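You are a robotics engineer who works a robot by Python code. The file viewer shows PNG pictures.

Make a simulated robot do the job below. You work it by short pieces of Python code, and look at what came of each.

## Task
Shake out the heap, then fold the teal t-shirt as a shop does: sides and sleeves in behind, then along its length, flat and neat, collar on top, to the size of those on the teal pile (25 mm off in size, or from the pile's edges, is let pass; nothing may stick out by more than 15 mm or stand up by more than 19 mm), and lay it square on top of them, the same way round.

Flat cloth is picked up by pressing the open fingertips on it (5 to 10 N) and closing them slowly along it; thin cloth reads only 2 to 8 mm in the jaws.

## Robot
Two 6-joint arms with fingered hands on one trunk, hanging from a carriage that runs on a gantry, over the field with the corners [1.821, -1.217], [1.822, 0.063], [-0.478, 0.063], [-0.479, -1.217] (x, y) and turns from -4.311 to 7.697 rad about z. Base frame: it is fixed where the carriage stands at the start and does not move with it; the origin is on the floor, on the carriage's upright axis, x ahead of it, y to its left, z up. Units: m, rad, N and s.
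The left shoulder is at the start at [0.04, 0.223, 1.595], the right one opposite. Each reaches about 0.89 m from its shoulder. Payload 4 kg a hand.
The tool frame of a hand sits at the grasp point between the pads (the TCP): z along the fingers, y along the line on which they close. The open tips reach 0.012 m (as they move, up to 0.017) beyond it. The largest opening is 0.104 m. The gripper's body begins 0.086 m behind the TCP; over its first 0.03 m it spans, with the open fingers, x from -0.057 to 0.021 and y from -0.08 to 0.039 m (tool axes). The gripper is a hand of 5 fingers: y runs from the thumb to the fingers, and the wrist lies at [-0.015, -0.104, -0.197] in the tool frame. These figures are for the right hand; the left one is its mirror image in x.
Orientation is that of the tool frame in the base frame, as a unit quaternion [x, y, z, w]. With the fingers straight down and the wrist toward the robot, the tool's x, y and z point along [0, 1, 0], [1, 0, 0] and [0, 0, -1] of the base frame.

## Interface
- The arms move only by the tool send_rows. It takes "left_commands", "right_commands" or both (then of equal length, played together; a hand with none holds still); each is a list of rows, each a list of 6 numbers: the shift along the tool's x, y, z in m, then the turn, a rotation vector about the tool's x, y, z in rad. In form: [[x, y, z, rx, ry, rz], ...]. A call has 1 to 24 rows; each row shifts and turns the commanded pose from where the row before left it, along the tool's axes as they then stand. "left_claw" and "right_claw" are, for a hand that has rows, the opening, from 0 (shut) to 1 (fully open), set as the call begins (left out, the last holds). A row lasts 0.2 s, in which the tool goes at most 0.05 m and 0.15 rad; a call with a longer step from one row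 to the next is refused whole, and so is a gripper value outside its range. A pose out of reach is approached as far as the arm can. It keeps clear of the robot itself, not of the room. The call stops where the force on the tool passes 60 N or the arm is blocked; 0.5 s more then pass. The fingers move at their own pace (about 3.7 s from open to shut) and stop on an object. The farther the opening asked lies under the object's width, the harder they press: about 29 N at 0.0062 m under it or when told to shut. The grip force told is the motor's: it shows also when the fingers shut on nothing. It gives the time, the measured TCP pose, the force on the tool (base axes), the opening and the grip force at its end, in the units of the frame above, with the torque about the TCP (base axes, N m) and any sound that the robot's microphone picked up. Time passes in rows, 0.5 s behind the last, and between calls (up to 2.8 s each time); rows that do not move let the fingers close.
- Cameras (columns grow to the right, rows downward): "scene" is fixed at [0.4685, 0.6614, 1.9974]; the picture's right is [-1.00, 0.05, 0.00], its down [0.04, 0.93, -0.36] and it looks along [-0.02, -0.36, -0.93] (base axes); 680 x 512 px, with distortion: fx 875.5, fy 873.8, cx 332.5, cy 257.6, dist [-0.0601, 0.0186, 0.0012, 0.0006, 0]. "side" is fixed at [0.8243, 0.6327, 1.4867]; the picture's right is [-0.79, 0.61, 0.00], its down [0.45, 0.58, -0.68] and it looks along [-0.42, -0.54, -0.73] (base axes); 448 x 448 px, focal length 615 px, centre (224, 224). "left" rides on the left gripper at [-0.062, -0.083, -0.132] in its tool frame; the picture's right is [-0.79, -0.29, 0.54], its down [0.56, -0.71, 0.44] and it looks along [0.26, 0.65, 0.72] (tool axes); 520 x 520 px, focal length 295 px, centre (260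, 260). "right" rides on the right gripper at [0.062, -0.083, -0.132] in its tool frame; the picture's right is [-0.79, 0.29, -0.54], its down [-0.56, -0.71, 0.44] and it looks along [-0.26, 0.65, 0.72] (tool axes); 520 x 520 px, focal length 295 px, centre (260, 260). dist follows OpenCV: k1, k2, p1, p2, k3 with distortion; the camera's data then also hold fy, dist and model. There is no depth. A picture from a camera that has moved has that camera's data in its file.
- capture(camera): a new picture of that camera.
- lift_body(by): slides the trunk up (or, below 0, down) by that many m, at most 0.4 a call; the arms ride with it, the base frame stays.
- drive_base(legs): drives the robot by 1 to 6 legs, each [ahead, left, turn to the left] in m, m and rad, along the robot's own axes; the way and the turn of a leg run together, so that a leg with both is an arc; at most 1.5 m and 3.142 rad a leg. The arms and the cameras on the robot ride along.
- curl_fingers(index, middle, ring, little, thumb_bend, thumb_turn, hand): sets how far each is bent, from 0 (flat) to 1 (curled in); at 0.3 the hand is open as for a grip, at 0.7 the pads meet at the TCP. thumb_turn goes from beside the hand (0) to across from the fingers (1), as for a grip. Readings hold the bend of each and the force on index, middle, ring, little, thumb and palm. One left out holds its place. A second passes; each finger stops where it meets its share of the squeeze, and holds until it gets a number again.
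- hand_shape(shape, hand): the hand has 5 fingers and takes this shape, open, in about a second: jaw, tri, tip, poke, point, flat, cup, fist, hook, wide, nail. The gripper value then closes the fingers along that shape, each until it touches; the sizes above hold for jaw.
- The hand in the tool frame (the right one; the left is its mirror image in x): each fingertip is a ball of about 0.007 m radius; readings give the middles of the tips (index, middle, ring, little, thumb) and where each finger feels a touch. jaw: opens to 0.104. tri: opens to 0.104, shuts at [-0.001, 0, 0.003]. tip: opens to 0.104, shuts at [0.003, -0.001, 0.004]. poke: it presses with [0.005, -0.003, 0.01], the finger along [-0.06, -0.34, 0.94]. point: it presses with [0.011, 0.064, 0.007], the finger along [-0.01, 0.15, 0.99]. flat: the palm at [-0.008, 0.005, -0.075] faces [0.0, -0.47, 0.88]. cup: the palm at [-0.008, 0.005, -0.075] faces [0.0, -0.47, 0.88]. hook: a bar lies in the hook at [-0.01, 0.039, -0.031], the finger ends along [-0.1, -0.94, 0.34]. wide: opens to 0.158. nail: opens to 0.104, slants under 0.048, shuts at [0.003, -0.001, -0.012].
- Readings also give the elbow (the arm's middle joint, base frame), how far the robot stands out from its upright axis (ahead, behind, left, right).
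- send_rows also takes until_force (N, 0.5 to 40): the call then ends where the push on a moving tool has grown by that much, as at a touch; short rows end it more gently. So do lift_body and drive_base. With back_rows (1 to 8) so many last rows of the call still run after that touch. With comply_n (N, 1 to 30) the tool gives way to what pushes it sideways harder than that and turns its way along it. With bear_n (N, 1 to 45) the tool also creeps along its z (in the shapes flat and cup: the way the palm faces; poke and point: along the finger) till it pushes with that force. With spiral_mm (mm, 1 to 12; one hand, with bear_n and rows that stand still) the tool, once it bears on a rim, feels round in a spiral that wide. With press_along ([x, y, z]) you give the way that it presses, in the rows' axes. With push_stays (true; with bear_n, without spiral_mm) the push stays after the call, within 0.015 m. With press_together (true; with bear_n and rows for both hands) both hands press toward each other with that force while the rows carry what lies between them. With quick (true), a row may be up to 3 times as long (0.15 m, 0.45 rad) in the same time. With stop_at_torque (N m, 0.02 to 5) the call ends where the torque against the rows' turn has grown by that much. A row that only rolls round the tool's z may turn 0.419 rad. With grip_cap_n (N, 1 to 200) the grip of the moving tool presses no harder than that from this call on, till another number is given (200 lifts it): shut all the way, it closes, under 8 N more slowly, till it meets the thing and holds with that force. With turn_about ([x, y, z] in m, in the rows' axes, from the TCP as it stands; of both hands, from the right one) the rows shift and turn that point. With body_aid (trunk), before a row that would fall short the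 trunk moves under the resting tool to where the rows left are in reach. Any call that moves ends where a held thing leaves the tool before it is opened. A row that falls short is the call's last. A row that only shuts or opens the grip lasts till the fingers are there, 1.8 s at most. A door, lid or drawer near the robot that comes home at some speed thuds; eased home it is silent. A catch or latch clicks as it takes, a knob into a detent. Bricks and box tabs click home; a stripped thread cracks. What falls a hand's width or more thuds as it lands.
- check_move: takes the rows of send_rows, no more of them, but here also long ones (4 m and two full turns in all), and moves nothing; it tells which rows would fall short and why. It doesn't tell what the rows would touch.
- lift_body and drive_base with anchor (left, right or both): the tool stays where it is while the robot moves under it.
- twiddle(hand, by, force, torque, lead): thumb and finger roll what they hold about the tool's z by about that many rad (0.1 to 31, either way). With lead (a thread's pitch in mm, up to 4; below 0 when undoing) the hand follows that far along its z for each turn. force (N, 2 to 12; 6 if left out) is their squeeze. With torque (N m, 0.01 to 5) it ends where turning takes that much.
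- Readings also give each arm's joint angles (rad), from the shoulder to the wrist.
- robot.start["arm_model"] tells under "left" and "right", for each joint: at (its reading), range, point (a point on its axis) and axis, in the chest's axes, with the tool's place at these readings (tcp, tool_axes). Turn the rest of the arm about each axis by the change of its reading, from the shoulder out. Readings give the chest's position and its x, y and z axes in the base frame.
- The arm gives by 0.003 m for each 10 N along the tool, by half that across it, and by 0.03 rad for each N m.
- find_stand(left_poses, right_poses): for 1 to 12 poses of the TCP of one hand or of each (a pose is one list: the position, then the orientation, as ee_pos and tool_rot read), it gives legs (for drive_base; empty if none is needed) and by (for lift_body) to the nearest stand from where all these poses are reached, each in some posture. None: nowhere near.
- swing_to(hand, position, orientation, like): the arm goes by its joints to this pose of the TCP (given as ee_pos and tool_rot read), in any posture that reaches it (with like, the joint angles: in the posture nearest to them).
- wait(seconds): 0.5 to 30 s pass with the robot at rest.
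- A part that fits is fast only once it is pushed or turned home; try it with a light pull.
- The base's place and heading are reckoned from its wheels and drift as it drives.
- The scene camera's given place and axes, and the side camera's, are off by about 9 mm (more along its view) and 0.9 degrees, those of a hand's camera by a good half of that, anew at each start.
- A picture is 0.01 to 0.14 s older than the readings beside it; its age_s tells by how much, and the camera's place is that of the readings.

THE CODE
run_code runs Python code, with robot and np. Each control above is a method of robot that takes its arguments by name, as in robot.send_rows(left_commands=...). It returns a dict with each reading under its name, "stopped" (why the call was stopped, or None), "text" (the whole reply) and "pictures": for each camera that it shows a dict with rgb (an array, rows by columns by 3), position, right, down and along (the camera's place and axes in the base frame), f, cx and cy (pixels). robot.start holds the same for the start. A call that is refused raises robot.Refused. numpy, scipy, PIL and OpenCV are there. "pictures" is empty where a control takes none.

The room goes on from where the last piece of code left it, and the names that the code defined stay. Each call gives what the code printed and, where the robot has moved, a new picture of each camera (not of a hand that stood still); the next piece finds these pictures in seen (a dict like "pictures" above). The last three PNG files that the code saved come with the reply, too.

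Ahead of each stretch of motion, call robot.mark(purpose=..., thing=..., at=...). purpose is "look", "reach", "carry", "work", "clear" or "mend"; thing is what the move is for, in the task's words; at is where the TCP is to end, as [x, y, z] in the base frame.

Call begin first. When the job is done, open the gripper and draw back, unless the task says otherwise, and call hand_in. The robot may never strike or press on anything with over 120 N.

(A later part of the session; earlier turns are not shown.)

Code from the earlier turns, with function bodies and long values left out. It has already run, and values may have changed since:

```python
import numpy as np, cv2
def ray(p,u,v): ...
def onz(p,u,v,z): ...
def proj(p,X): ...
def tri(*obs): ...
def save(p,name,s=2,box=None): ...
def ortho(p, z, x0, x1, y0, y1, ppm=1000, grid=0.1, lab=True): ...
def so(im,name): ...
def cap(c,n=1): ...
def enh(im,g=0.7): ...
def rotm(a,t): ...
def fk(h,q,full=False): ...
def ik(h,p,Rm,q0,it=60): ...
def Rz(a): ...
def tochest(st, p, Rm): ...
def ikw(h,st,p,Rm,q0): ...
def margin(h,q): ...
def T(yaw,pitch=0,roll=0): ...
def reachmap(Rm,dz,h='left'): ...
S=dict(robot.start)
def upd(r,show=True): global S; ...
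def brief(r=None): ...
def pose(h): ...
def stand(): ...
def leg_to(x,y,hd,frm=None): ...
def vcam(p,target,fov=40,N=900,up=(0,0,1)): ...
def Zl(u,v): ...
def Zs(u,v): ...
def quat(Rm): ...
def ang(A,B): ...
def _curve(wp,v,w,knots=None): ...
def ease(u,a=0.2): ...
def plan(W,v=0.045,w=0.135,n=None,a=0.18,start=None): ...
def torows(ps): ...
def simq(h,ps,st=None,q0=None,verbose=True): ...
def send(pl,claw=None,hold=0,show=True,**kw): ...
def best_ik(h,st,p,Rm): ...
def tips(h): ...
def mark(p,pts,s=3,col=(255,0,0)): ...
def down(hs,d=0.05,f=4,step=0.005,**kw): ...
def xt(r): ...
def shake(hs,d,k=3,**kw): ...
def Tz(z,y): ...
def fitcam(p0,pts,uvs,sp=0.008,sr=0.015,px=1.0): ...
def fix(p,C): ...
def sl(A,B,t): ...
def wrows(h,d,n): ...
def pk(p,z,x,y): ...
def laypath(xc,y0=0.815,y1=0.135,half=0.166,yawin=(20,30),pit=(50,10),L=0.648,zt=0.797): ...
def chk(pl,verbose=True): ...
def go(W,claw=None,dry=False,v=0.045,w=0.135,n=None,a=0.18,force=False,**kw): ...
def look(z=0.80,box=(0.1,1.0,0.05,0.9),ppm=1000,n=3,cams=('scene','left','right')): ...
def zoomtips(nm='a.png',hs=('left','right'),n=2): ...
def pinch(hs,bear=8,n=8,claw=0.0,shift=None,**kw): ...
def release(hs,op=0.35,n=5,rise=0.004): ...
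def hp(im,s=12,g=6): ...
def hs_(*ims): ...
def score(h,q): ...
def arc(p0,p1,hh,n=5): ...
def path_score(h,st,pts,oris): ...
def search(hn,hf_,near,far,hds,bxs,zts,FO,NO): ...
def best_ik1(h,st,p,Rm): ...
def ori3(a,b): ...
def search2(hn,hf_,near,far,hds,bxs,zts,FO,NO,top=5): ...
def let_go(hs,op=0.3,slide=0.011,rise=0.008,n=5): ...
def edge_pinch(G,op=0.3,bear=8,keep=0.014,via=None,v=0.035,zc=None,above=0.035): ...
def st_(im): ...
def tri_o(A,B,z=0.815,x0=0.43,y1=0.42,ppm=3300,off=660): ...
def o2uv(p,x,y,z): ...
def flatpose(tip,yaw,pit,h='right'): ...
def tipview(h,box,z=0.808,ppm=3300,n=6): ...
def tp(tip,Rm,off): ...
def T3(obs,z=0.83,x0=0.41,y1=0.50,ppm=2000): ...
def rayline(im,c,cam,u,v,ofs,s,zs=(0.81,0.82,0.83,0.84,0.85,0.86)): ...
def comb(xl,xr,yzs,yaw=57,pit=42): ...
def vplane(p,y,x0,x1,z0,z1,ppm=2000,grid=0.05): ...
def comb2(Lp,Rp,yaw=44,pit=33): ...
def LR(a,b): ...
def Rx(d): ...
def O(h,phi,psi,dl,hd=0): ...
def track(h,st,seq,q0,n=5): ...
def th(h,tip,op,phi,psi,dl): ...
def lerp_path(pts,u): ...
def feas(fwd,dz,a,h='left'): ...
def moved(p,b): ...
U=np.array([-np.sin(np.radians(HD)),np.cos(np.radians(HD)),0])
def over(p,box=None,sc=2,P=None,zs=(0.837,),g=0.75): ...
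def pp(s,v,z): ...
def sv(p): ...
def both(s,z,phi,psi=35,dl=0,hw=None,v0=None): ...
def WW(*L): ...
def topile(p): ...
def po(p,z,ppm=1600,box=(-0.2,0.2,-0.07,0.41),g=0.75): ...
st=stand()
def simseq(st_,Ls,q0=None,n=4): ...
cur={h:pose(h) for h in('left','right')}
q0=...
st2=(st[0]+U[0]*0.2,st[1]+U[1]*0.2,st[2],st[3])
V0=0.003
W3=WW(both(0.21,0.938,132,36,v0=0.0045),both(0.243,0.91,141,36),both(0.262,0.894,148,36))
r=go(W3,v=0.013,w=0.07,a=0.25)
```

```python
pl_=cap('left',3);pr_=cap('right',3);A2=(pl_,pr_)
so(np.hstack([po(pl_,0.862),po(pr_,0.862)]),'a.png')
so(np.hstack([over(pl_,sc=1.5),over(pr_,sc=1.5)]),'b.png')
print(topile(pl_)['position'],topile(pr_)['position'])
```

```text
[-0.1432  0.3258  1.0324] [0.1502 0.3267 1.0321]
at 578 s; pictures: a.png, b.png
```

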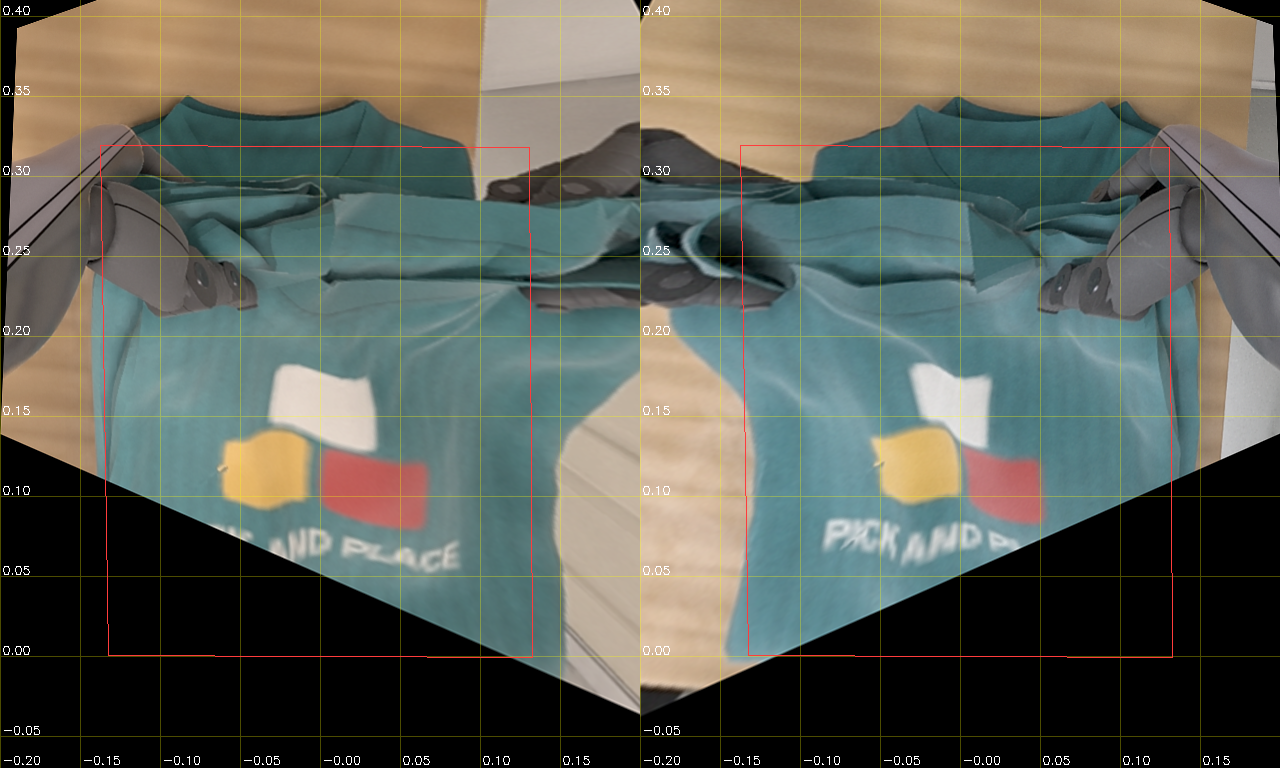

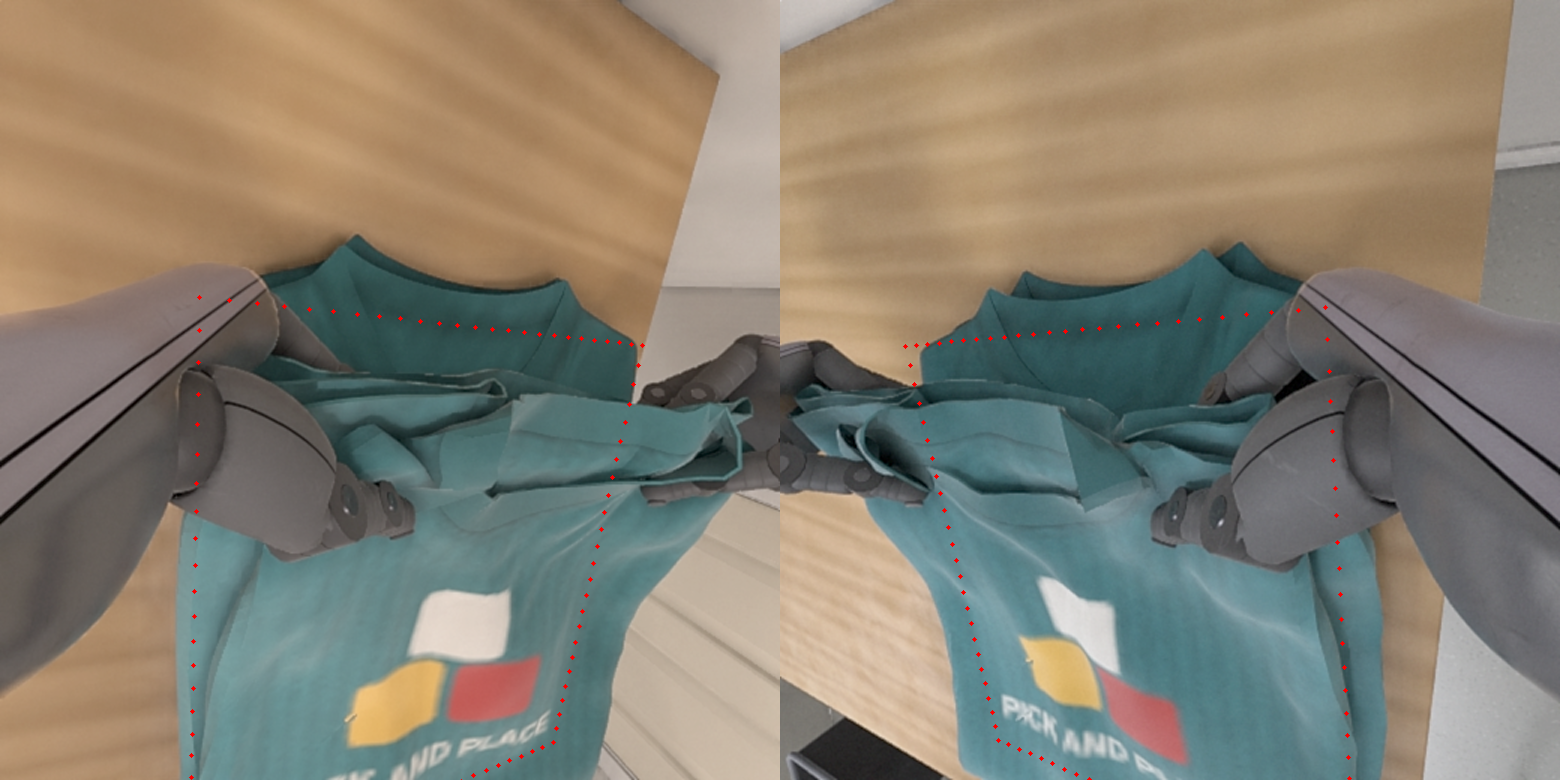

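```python
L,R=topile(pl_),topile(pr_)
def z_(p,box,sc): return cv2.resize(enh(p['rgb'],0.75)[box[1]:box[3],box[0]:box[2]],None,fx=sc,fy=sc,interpolation=cv2.INTER_CUBIC)
pts={'yel_tag':((233,479),(166,440)),'red_br':((355,468),(271,510)),'red_tr':((361,438),(265,470)),'white_tr':((340,395),(222,401)),'white_tl':((287,395),(172,385)),
'pile_neckL':((231,162),(140,193)),'pile_neckR':((376,187),(283,166)),'low_neckL':((238,156),(164,181)),'neckR':((495,268),(188,271)),'neckL':((343,264),(30,265))}
for k,(a,b) in pts.items():
    X,e=tri((L,*a),(R,*b));print(k,X.round(3),e)
so(z_(pl_,(200,220,520,520),3.5),'a.png');so(z_(pr_,(0,220,320,520),3.5),'b.png')
```

```text
yel_tag [-0.059  0.111  0.856] [0.0012, 0.0012]
red_br [0.057 0.096 0.871] [0.0001, 0.0001]
red_tr [0.056 0.131 0.871] [0.0011, 0.0011]
white_tr [0.024 0.179 0.868] [0.0018, 0.0018]
white_tl [-0.026  0.185  0.866] [0.0002, 0.0002]
pile_neckL [-0.072  0.35   0.818] [0.0017, 0.0017]
pile_neckR [0.073 0.352 0.816] [0.0005, 0.0005]
low_neckL [-0.059  0.359  0.796] [0.0008, 0.0008]
neckR [0.067 0.302 0.932] [0.0009, 0.0009]
neckL [-0.054  0.304  0.932] [0.001, 0.001]
at 578 s; pictures: a.png, b.png
```

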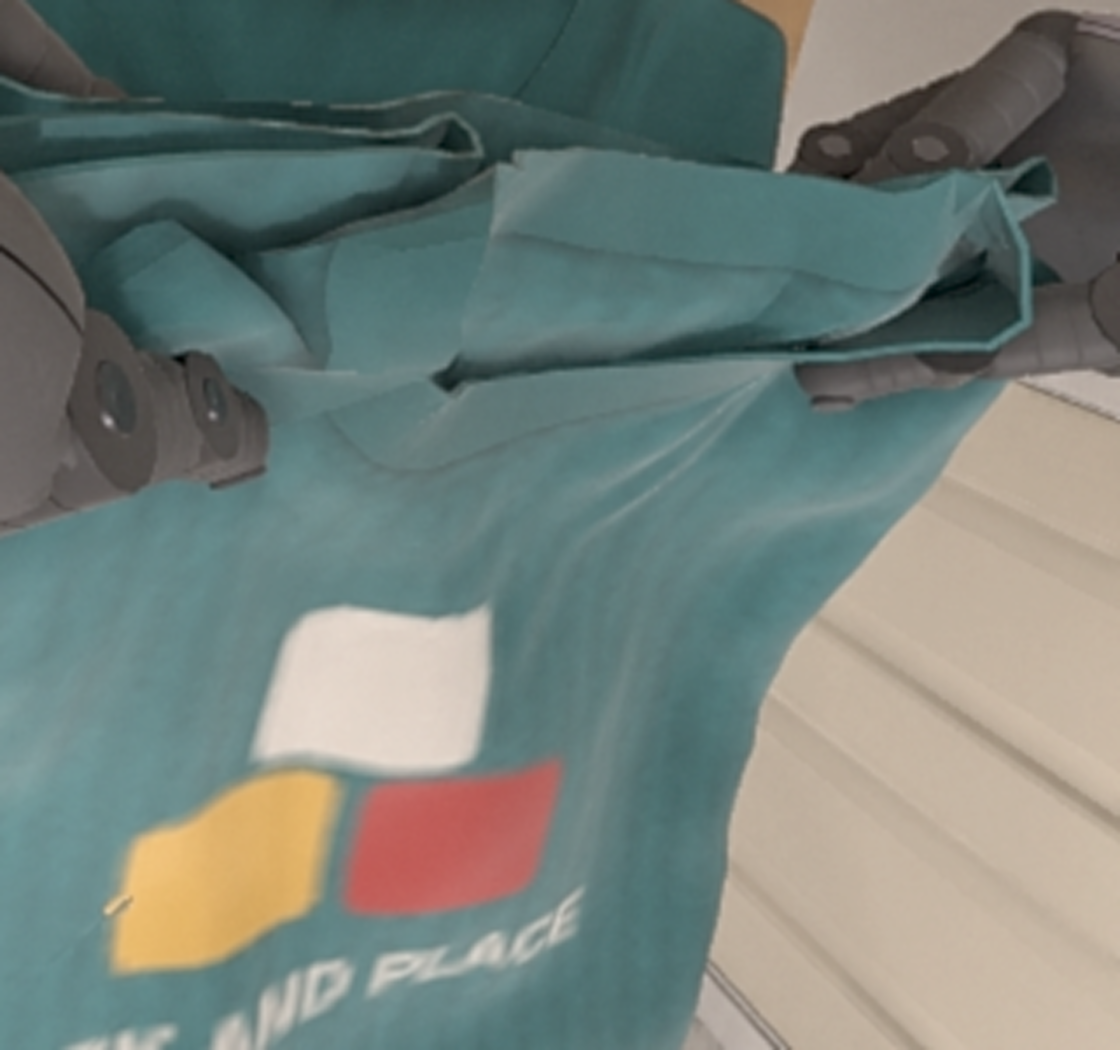

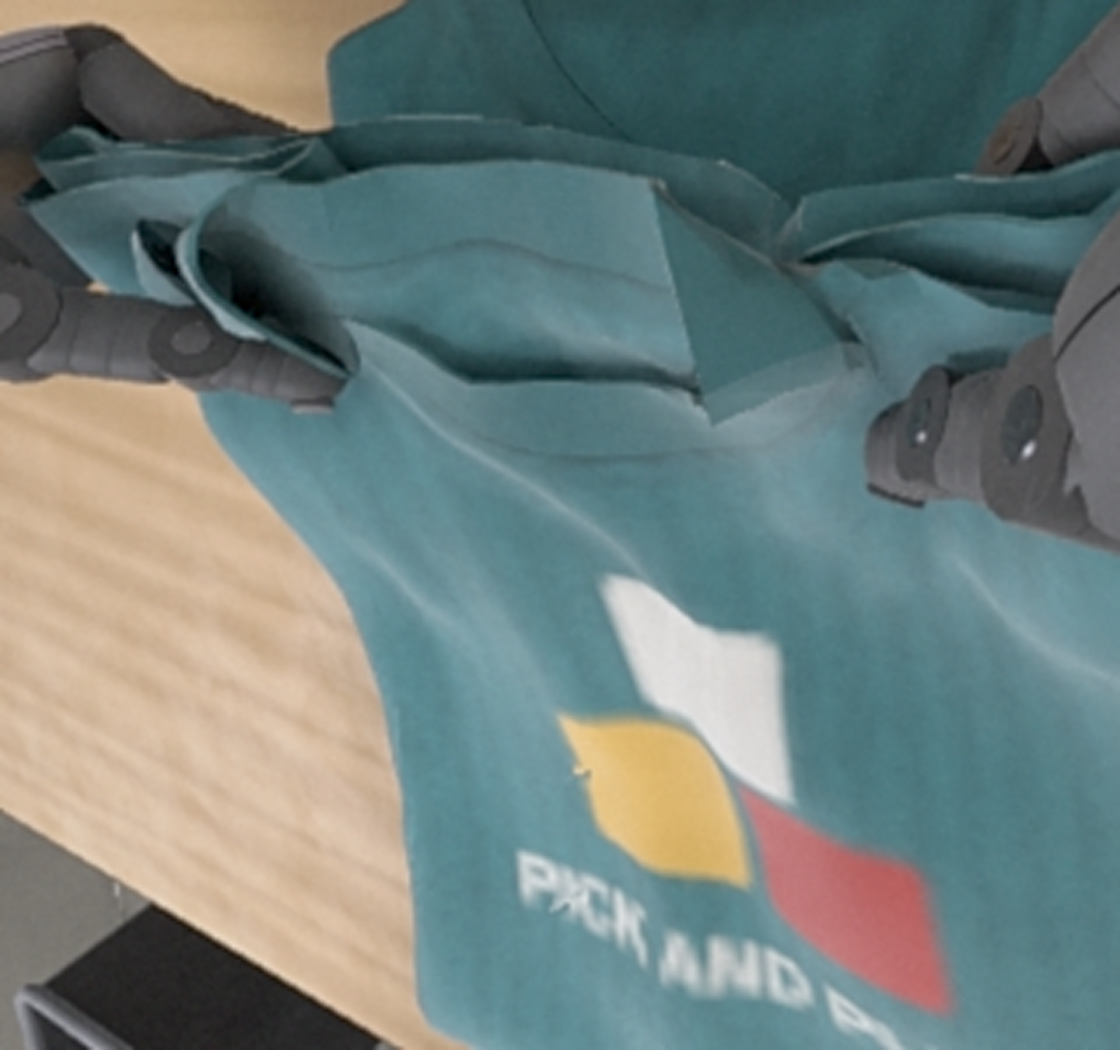

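```python
W4=WW(both(0.29,0.892,146,36),both(0.325,0.891,137,35),both(0.352,0.895,129,33,hw=0.080),both(0.362,0.935,126,30,hw=0.095),both(0.345,0.99,125,28,hw=0.12))
pl=go(W4,dry=True,v=0.016,w=0.07,a=0.2)
robot.mark(purpose='clear',thing='the folded teal t-shirt',at=pp(0.345,V0,0.99).tolist())
rows={h+'_commands':[[0.]*6]+torows(ps) for h,ps in pl.items()}
print(len(rows['left_commands']))
if chk(pl):
    r=upd(robot.send_rows(**rows,left_claw=0.45,right_claw=0.45))
    print([l for l in r['text'].split('\n') if not l.startswith(('left_','right_'))])
```

```text
Traceback (most recent call last):
  File "code199", line 3, in <module>
    pl=go(W4,dry=True,v=0.016,w=0.07,a=0.2)
  File "code49", line 8, in go
    pl=plan(W,v,w,n,a);bad=False
  File "code10", line 15, in plan
    C={h:_curve([(start[h] if start else pose(h))]+list(wp),v,w) for h,wp in W.items()}
                                         ~~~~^^^
  File "code7", line 13, in pose
    def pose(h): return np.array(S[h+'_ee_pos'],float),R.from_quat(S[h+'_tool_rot']).as_matrix()
                                                       ^^^^^^^^^^^
AttributeError: 'dict' object has no attribute 'from_quat'
at 578 s; pictures: none, as the robot has not moved
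```

```python
from scipy.spatial.transform import Rotation as R
import types
new={'L','U','V','B','NE','HD','F','P0','PILE','HW','V0','pp','sv','both','WW','over','topile','po','z_','pts','cur','q0','q1','st','st2','b0','moved','feas','simseq','A1','A2','res','ims','row','E','uv','leg','a','b','X','e','k','d','t','W','W2','W3','W4','pl','ps','pd','q','s','ss','p','im','c','z','u','v','h','f','r'}
import dis
def gl(code):
    s={i.argval for i in dis.get_instructions(code) if i.opname=='LOAD_GLOBAL'}
    for c in code.co_consts:
        if isinstance(c,types.CodeType): s|=gl(c)
    return s
for n,fn in list(globals().items()):
    if isinstance(fn,types.FunctionType) and fn.__globals__ is globals():
        hit=gl(fn.__code__)&new
        if hit:print(n,hit)
```

```text
both {'HD', 'HW', 'pp', 'V0'}
moved {'b0'}
over {'PILE'}
pp {'NE', 'U', 'V'}
sv {'NE', 'U', 'V'}
topile {'NE', 'HD'}
po {'topile', 'NE', 'HD', 'PILE'}
at 578 s; pictures: none, as the robot has not moved
```

```python
pl=go(W4,dry=True,v=0.016,w=0.07,a=0.2)
rows={h+'_commands':[[0.]*6]+torows(ps) for h,ps in pl.items()}
print(len(rows['left_commands']))
if chk(pl):
    robot.mark(purpose='clear',thing='the folded teal t-shirt',at=pp(0.345,V0,0.99).tolist())
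    r=upd(robot.send_rows(**rows,left_claw=0.45,right_claw=0.45))
    print([l for l in r['text'].split('\n') if not l.startswith(('left_','right_'))])
```

```text
left rows 18 err 0.0002 margin 0.25 maxdq 0.10 q_end [ 0.79  0.06  0.    1.15  0.84 -1.56  0.8 ]
right rows 18 err 0.0002 margin 0.25 maxdq 0.10 q_end [ 0.79  0.08  0.    1.14  0.85 -1.57  0.8 ]
19
t 583.0 stopped None base [1.211, 0.0249, 1.653] chest z 1.2952
  left [1.0427, 0.6732, 0.9897] F [-0.7, -0.1, 0.6] w 0.0467 ff 0.1 q [0.787, 0.059, 0.0, 1.15, 0.834, -1.564, 0.806]
  right [1.2829, 0.6933, 0.9893] F [0.7, -0.6, -4.1] w 0.0469 ff 0.1 q [0.789, 0.077, 0.0, 1.147, 0.846, -1.566, 0.806]
['time_s: 583.0', "left joints allow a turn about the tool's z of: [1.047, -0.873]", "right joints allow a turn about the tool's z of: [0.873, -1.047]", 'trunk travel left (down, up): [-0.468, 0.332]', 'robot x, y, heading: [1.211, 0.0249, 1.653]', 'stands out: [0.72, 0.09, 0.35, 0.36]', 'chest position: [1.2116, 0.0264, 1.2952]', 'chest axes: [[-0.0813, 0.9967, -0.0001], [-0.9967, -0.0813, 0.0], [0.0, 0.0001, 1.0]]']
at 583 s; pictures: scene, right, left, side
```

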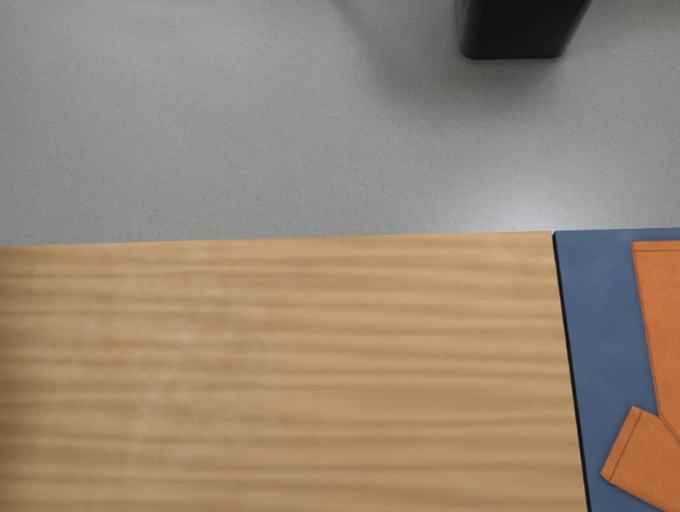

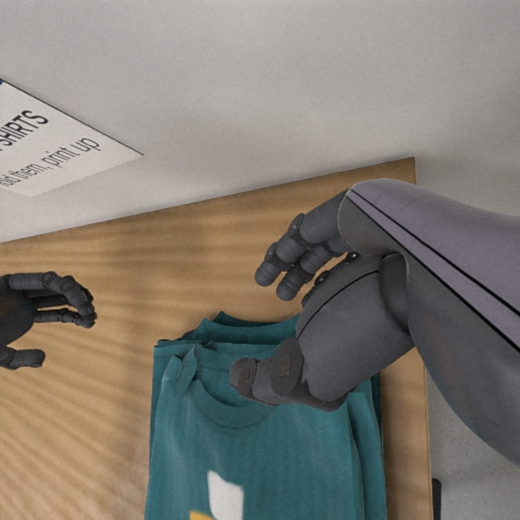

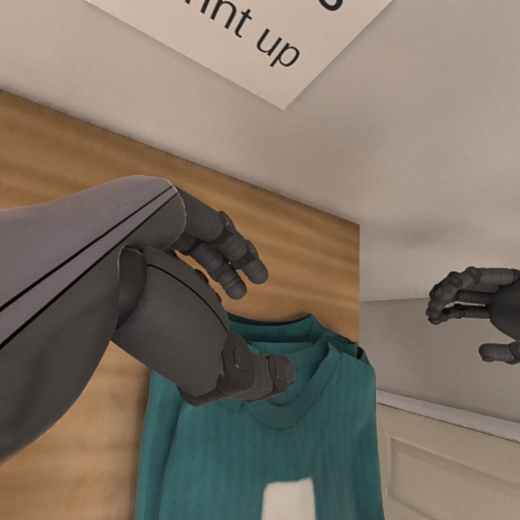

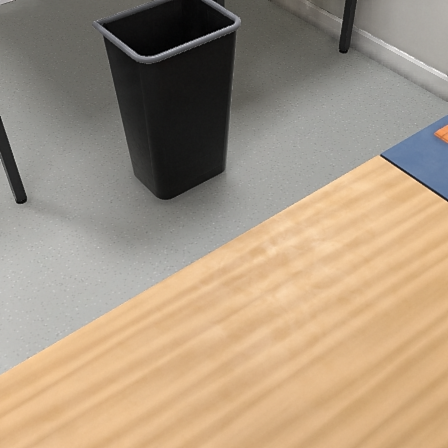

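```python
pl_=cap('left',4);pr_=cap('right',4);A3=(pl_,pr_)
so(np.hstack([po(pl_,0.85,2000,(-0.18,0.18,0.1,0.40),0.65),po(pr_,0.85,2000,(-0.18,0.18,0.1,0.40),0.65)]),'a.png')
def z_(p,box,sc,g=0.65): return cv2.resize(enh(p['rgb'],g)[box[1]:box[3],box[0]:box[2]],None,fx=sc,fy=sc,interpolation=cv2.INTER_CUBIC)
so(z_(pl_,(120,290,400,520),4.5),'b.png');so(z_(pr_,(130,290,410,520),4.5),'c.png')
print(topile(pl_)['position'],topile(pr_)['position'])
```

```text
[-0.2056  0.344   1.1335] [0.2118 0.3448 1.1326]
at 583 s; pictures: a.png, b.png, c.png
```

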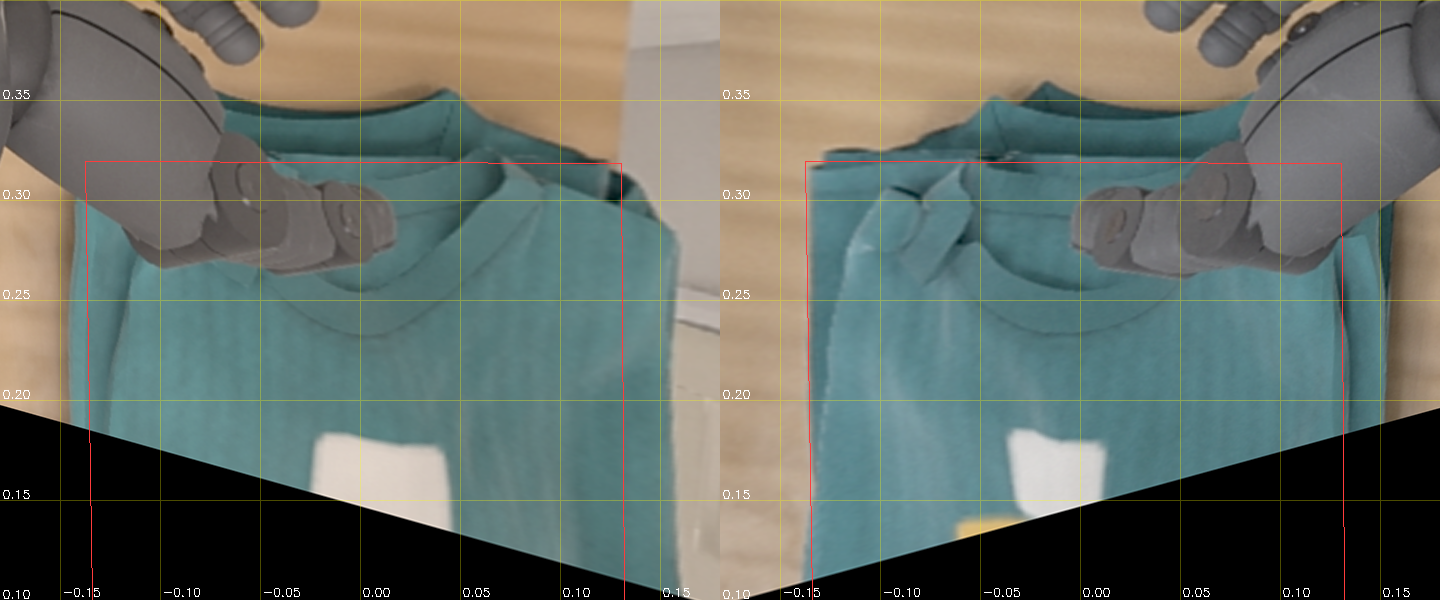

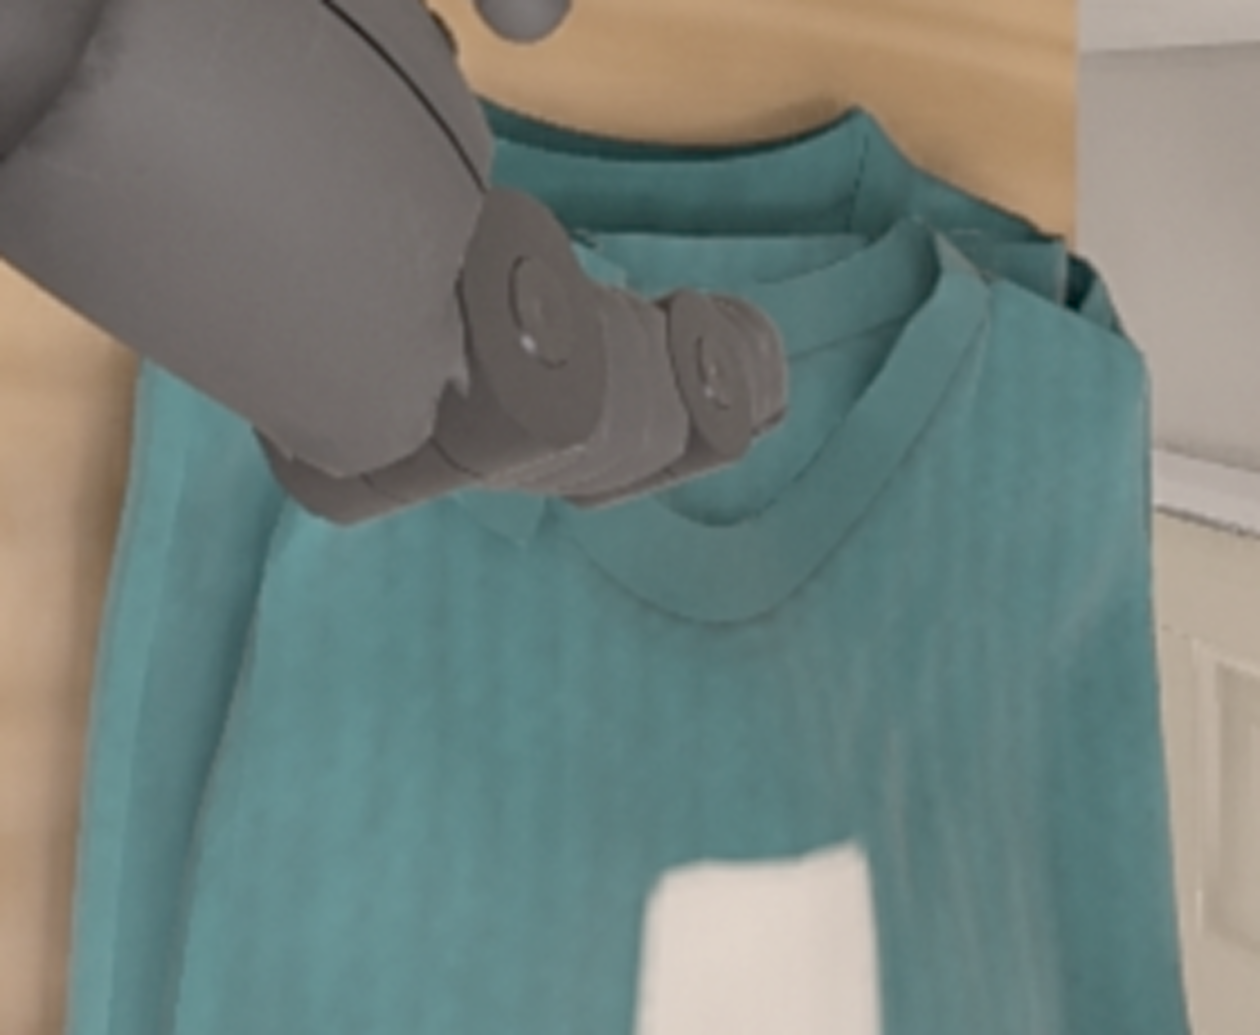

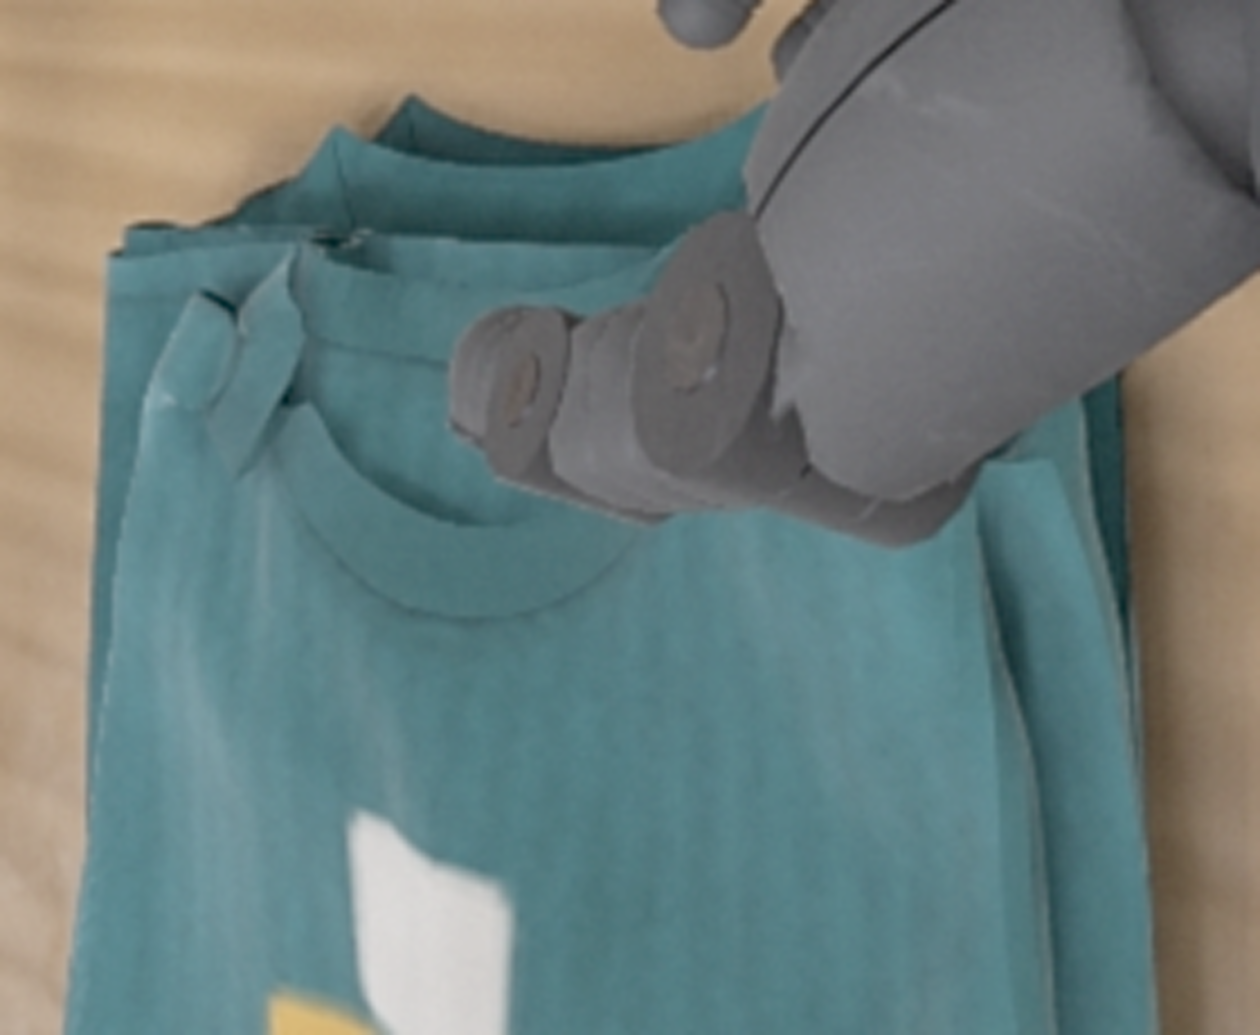

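```python
CT={}
for h,p in (('left',pl_),('right',pr_)):
    t,Rm=pose(h);CT[h]=(Rm.T@(np.array(p['position'])-t),Rm.T@np.array(p['right']),Rm.T@np.array(p['down']),Rm.T@np.array(p['along']),p)
def camat(h,t,Rm):
    c=CT[h];q=dict(c[4]);q.update(position=t+Rm@c[0],right=Rm@c[1],down=Rm@c[2],along=Rm@c[3]);return q
ims=[]
cands=[both(0.17,1.03,120,15,hw=0.25),both(0.17,1.0,122,5,hw=0.25),both(0.17,1.03,122,25,hw=0.25),both(0.15,1.0,118,10,hw=0.21)]
for c_ in cands:
    row=[]
    for h in ('left','right'):
        q=camat(h,*c_[h]);row.append(over(q,sc=0.7,zs=(0.86,)));print(topile(q)['position'].round(3),end='')
    ims.append(np.vstack(row));simseq(stand(),[both(0.26,1.01,122,22,hw=0.18),c_])
so(np.hstack(ims),'a.png')
```

```text
[-0.359  0.145  1.153][0.366 0.146 1.152]left [np.float64(0.44), np.float64(0.54)] [ 0.1   0.78  0.    1.98  1.59 -1.15  1.09]
right [np.float64(0.46), np.float64(0.56)] [ 0.1   0.82  0.    1.96  1.63 -1.14  1.07]
[-0.374  0.138  1.106][0.38  0.139 1.105]left [np.float64(0.44), np.float64(0.6)] [ 0.02  0.75  0.    1.91  1.68 -1.01  1.04]
right [np.float64(0.46), np.float64(0.62)] [ 0.01  0.79  0.    1.89  1.72 -1.01  1.02]
[-0.341  0.159  1.169][0.348 0.16  1.169]left [np.float64(0.44), np.float64(0.54)] [ 0.21  0.71  0.    1.97  1.47 -1.4   1.1 ]
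right [np.float64(0.46), np.float64(0.56)] [ 0.21  0.74  0.    1.95  1.5  -1.38  1.08]
[-0.327  0.116  1.113][0.334 0.117 1.112]left [np.float64(0.44), np.float64(0.46)] [-0.03  0.67  0.    2.05  1.5  -1.04  1.08]
right [np.float64(0.46), np.float64(0.48)] [-0.03  0.71  0.    2.04  1.55 -1.02  1.05]
at 583 s; pictures: a.png
```

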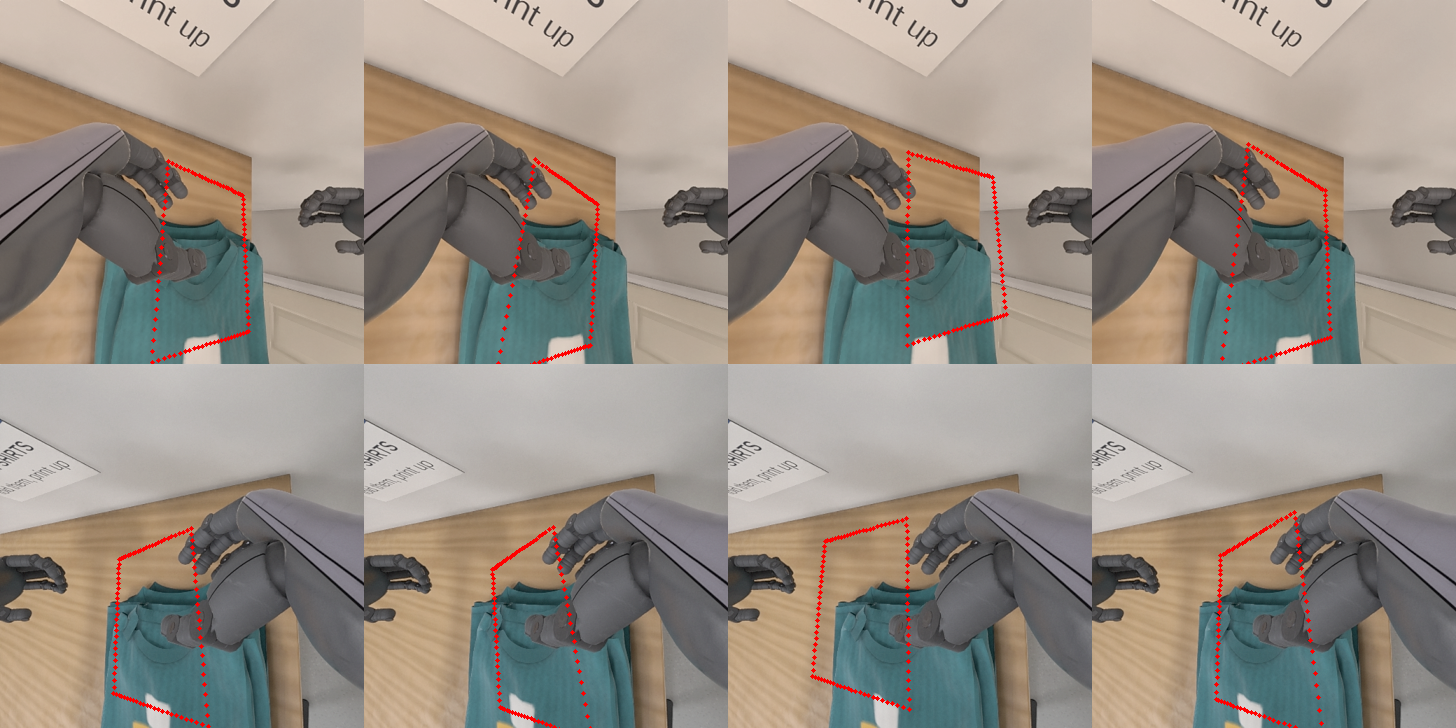

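```python
ims=[]
cands=[both(0.14,1.0,120,40,hw=0.2),both(0.14,1.0,122,48,hw=0.18),both(0.12,1.02,120,45,hw=0.2),both(0.14,1.0,125,55,hw=0.15)]
for c_ in cands:
    row=[]
    for h in ('left','right'):
        q=camat(h,*c_[h]);row.append(over(q,sc=0.7,zs=(0.86,)));print(topile(q)['position'].round(3),end='')
    ims.append(np.vstack(row));simseq(stand(),[both(0.26,1.01,122,32,hw=0.18),c_])
so(np.hstack(ims),'a.png')
```

```text
[-0.259  0.134  1.157][0.266 0.135 1.156]left [np.float64(0.29), np.float64(0.28)] [ 0.22  0.43  0.    2.11  1.1  -1.73  1.03]
right [np.float64(0.3), np.float64(0.31)] [ 0.22  0.47  0.    2.1   1.14 -1.7   1.03]
[-0.22   0.144  1.163][0.227 0.144 1.162]left [np.float64(0.29), np.float64(0.01)] [ 0.32  0.22  0.    2.09  0.89 -2.    0.94]
right [np.float64(0.3), np.float64(0.03)] [ 0.32  0.27  0.    2.09  0.93 -1.97  0.95]
[-0.247  0.117  1.181][0.254 0.118 1.18 ]left [np.float64(0.29), np.float64(0.16)] [ 0.24  0.43  0.    2.21  1.1  -1.85  1.07]
right [np.float64(0.3), np.float64(0.2)] [ 0.24  0.49  0.    2.2   1.14 -1.81  1.07]
[-0.172  0.154  1.166][0.179 0.155 1.165]left [np.float64(0.29), -1] [ 0.42 -0.01  0.    2.03  0.61 -2.01  0.8 ]
right [np.float64(0.3), -1] [ 0.41  0.04  0.    2.04  0.66 -2.01  0.82]
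at 583 s; pictures: a.png
```

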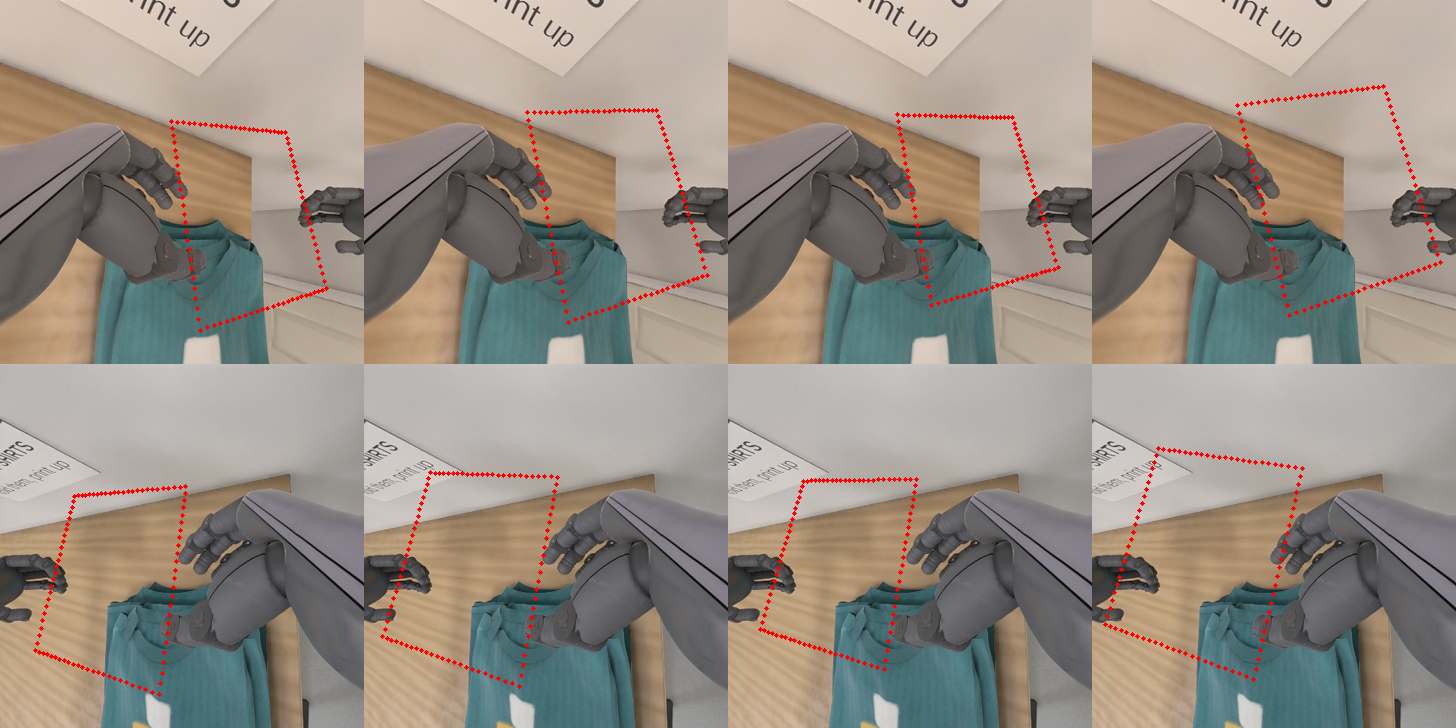

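```python
W5=WW(both(0.25,1.005,122,35,hw=0.18),both(0.125,1.0,118,44,hw=0.21))
robot.mark(purpose='clear',thing='the folded teal t-shirt',at=pp(0.125,V0,1.0).tolist())
r=go(W5,claw={'left':1.0,'right':1.0},v=0.035,w=0.1)
```

```text
left rows 8 err 0.0000 margin 0.22 maxdq 0.17 q_end [ 0.19  0.47  0.    2.17  1.1  -1.73  1.  ]
right rows 8 err 0.0000 margin 0.24 maxdq 0.17 q_end [ 0.18  0.52  0.    2.16  1.14 -1.7   1.  ]
  >> ["left joints allow a turn about the tool's z of: [2.094, -0.175]", "right joints allow a turn about the tool's z of: [0.175, -1.92]"]
t 585.1 stopped None base [1.211, 0.025, 1.653] chest z 1.2953
  left [0.9716, 0.4469, 0.9992] F [-0.5, 0.2, 0.4] w 0.104 ff 0.0 q [0.183, 0.475, 0.0, 2.173, 1.101, -1.721, 1.002]
  right [1.3913, 0.4811, 0.9996] F [0.3, -0.2, -4.0] w 0.0984 ff 0.0 q [0.182, 0.529, 0.0, 2.157, 1.15, -1.691, 0.998]
at 585 s; pictures: scene, right, left, side
```

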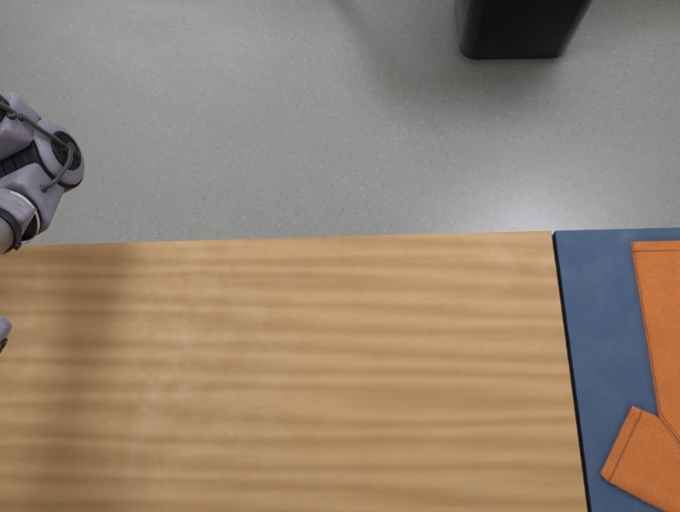

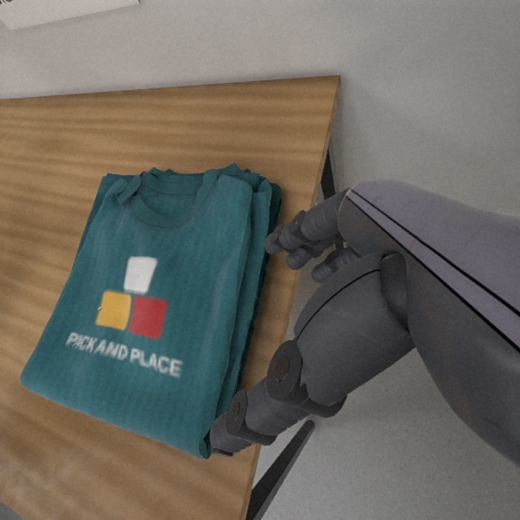

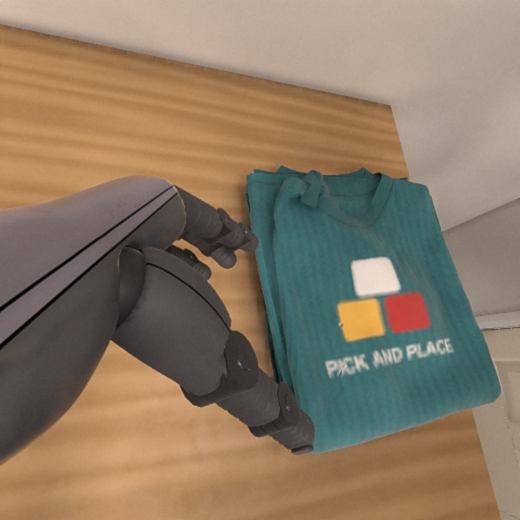

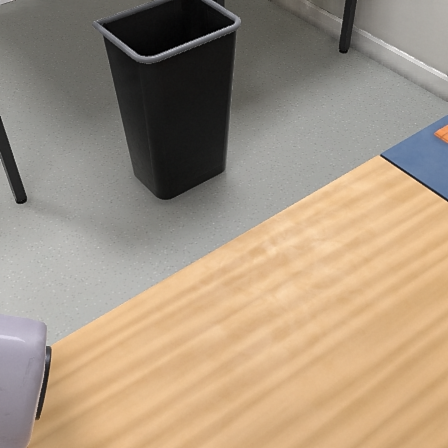

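```python
pl_=cap('left',5);pr_=cap('right',5);A4=(pl_,pr_)
BX=(-0.19,0.19,-0.05,0.39)
so(np.hstack([po(pl_,0.85,2000,BX,0.65),po(pr_,0.85,2000,BX,0.65)]),'a.png')
so(z_(pl_,(240,140,500,480),3.5),'b.png');so(z_(pr_,(20,140,280,480),3.5),'c.png')
print(topile(pl_)['position'],topile(pr_)['position'])
```

```text
[-0.2602  0.1151  1.1589] [0.2682 0.1167 1.1587]
at 585 s; pictures: a.png, b.png, c.png
```

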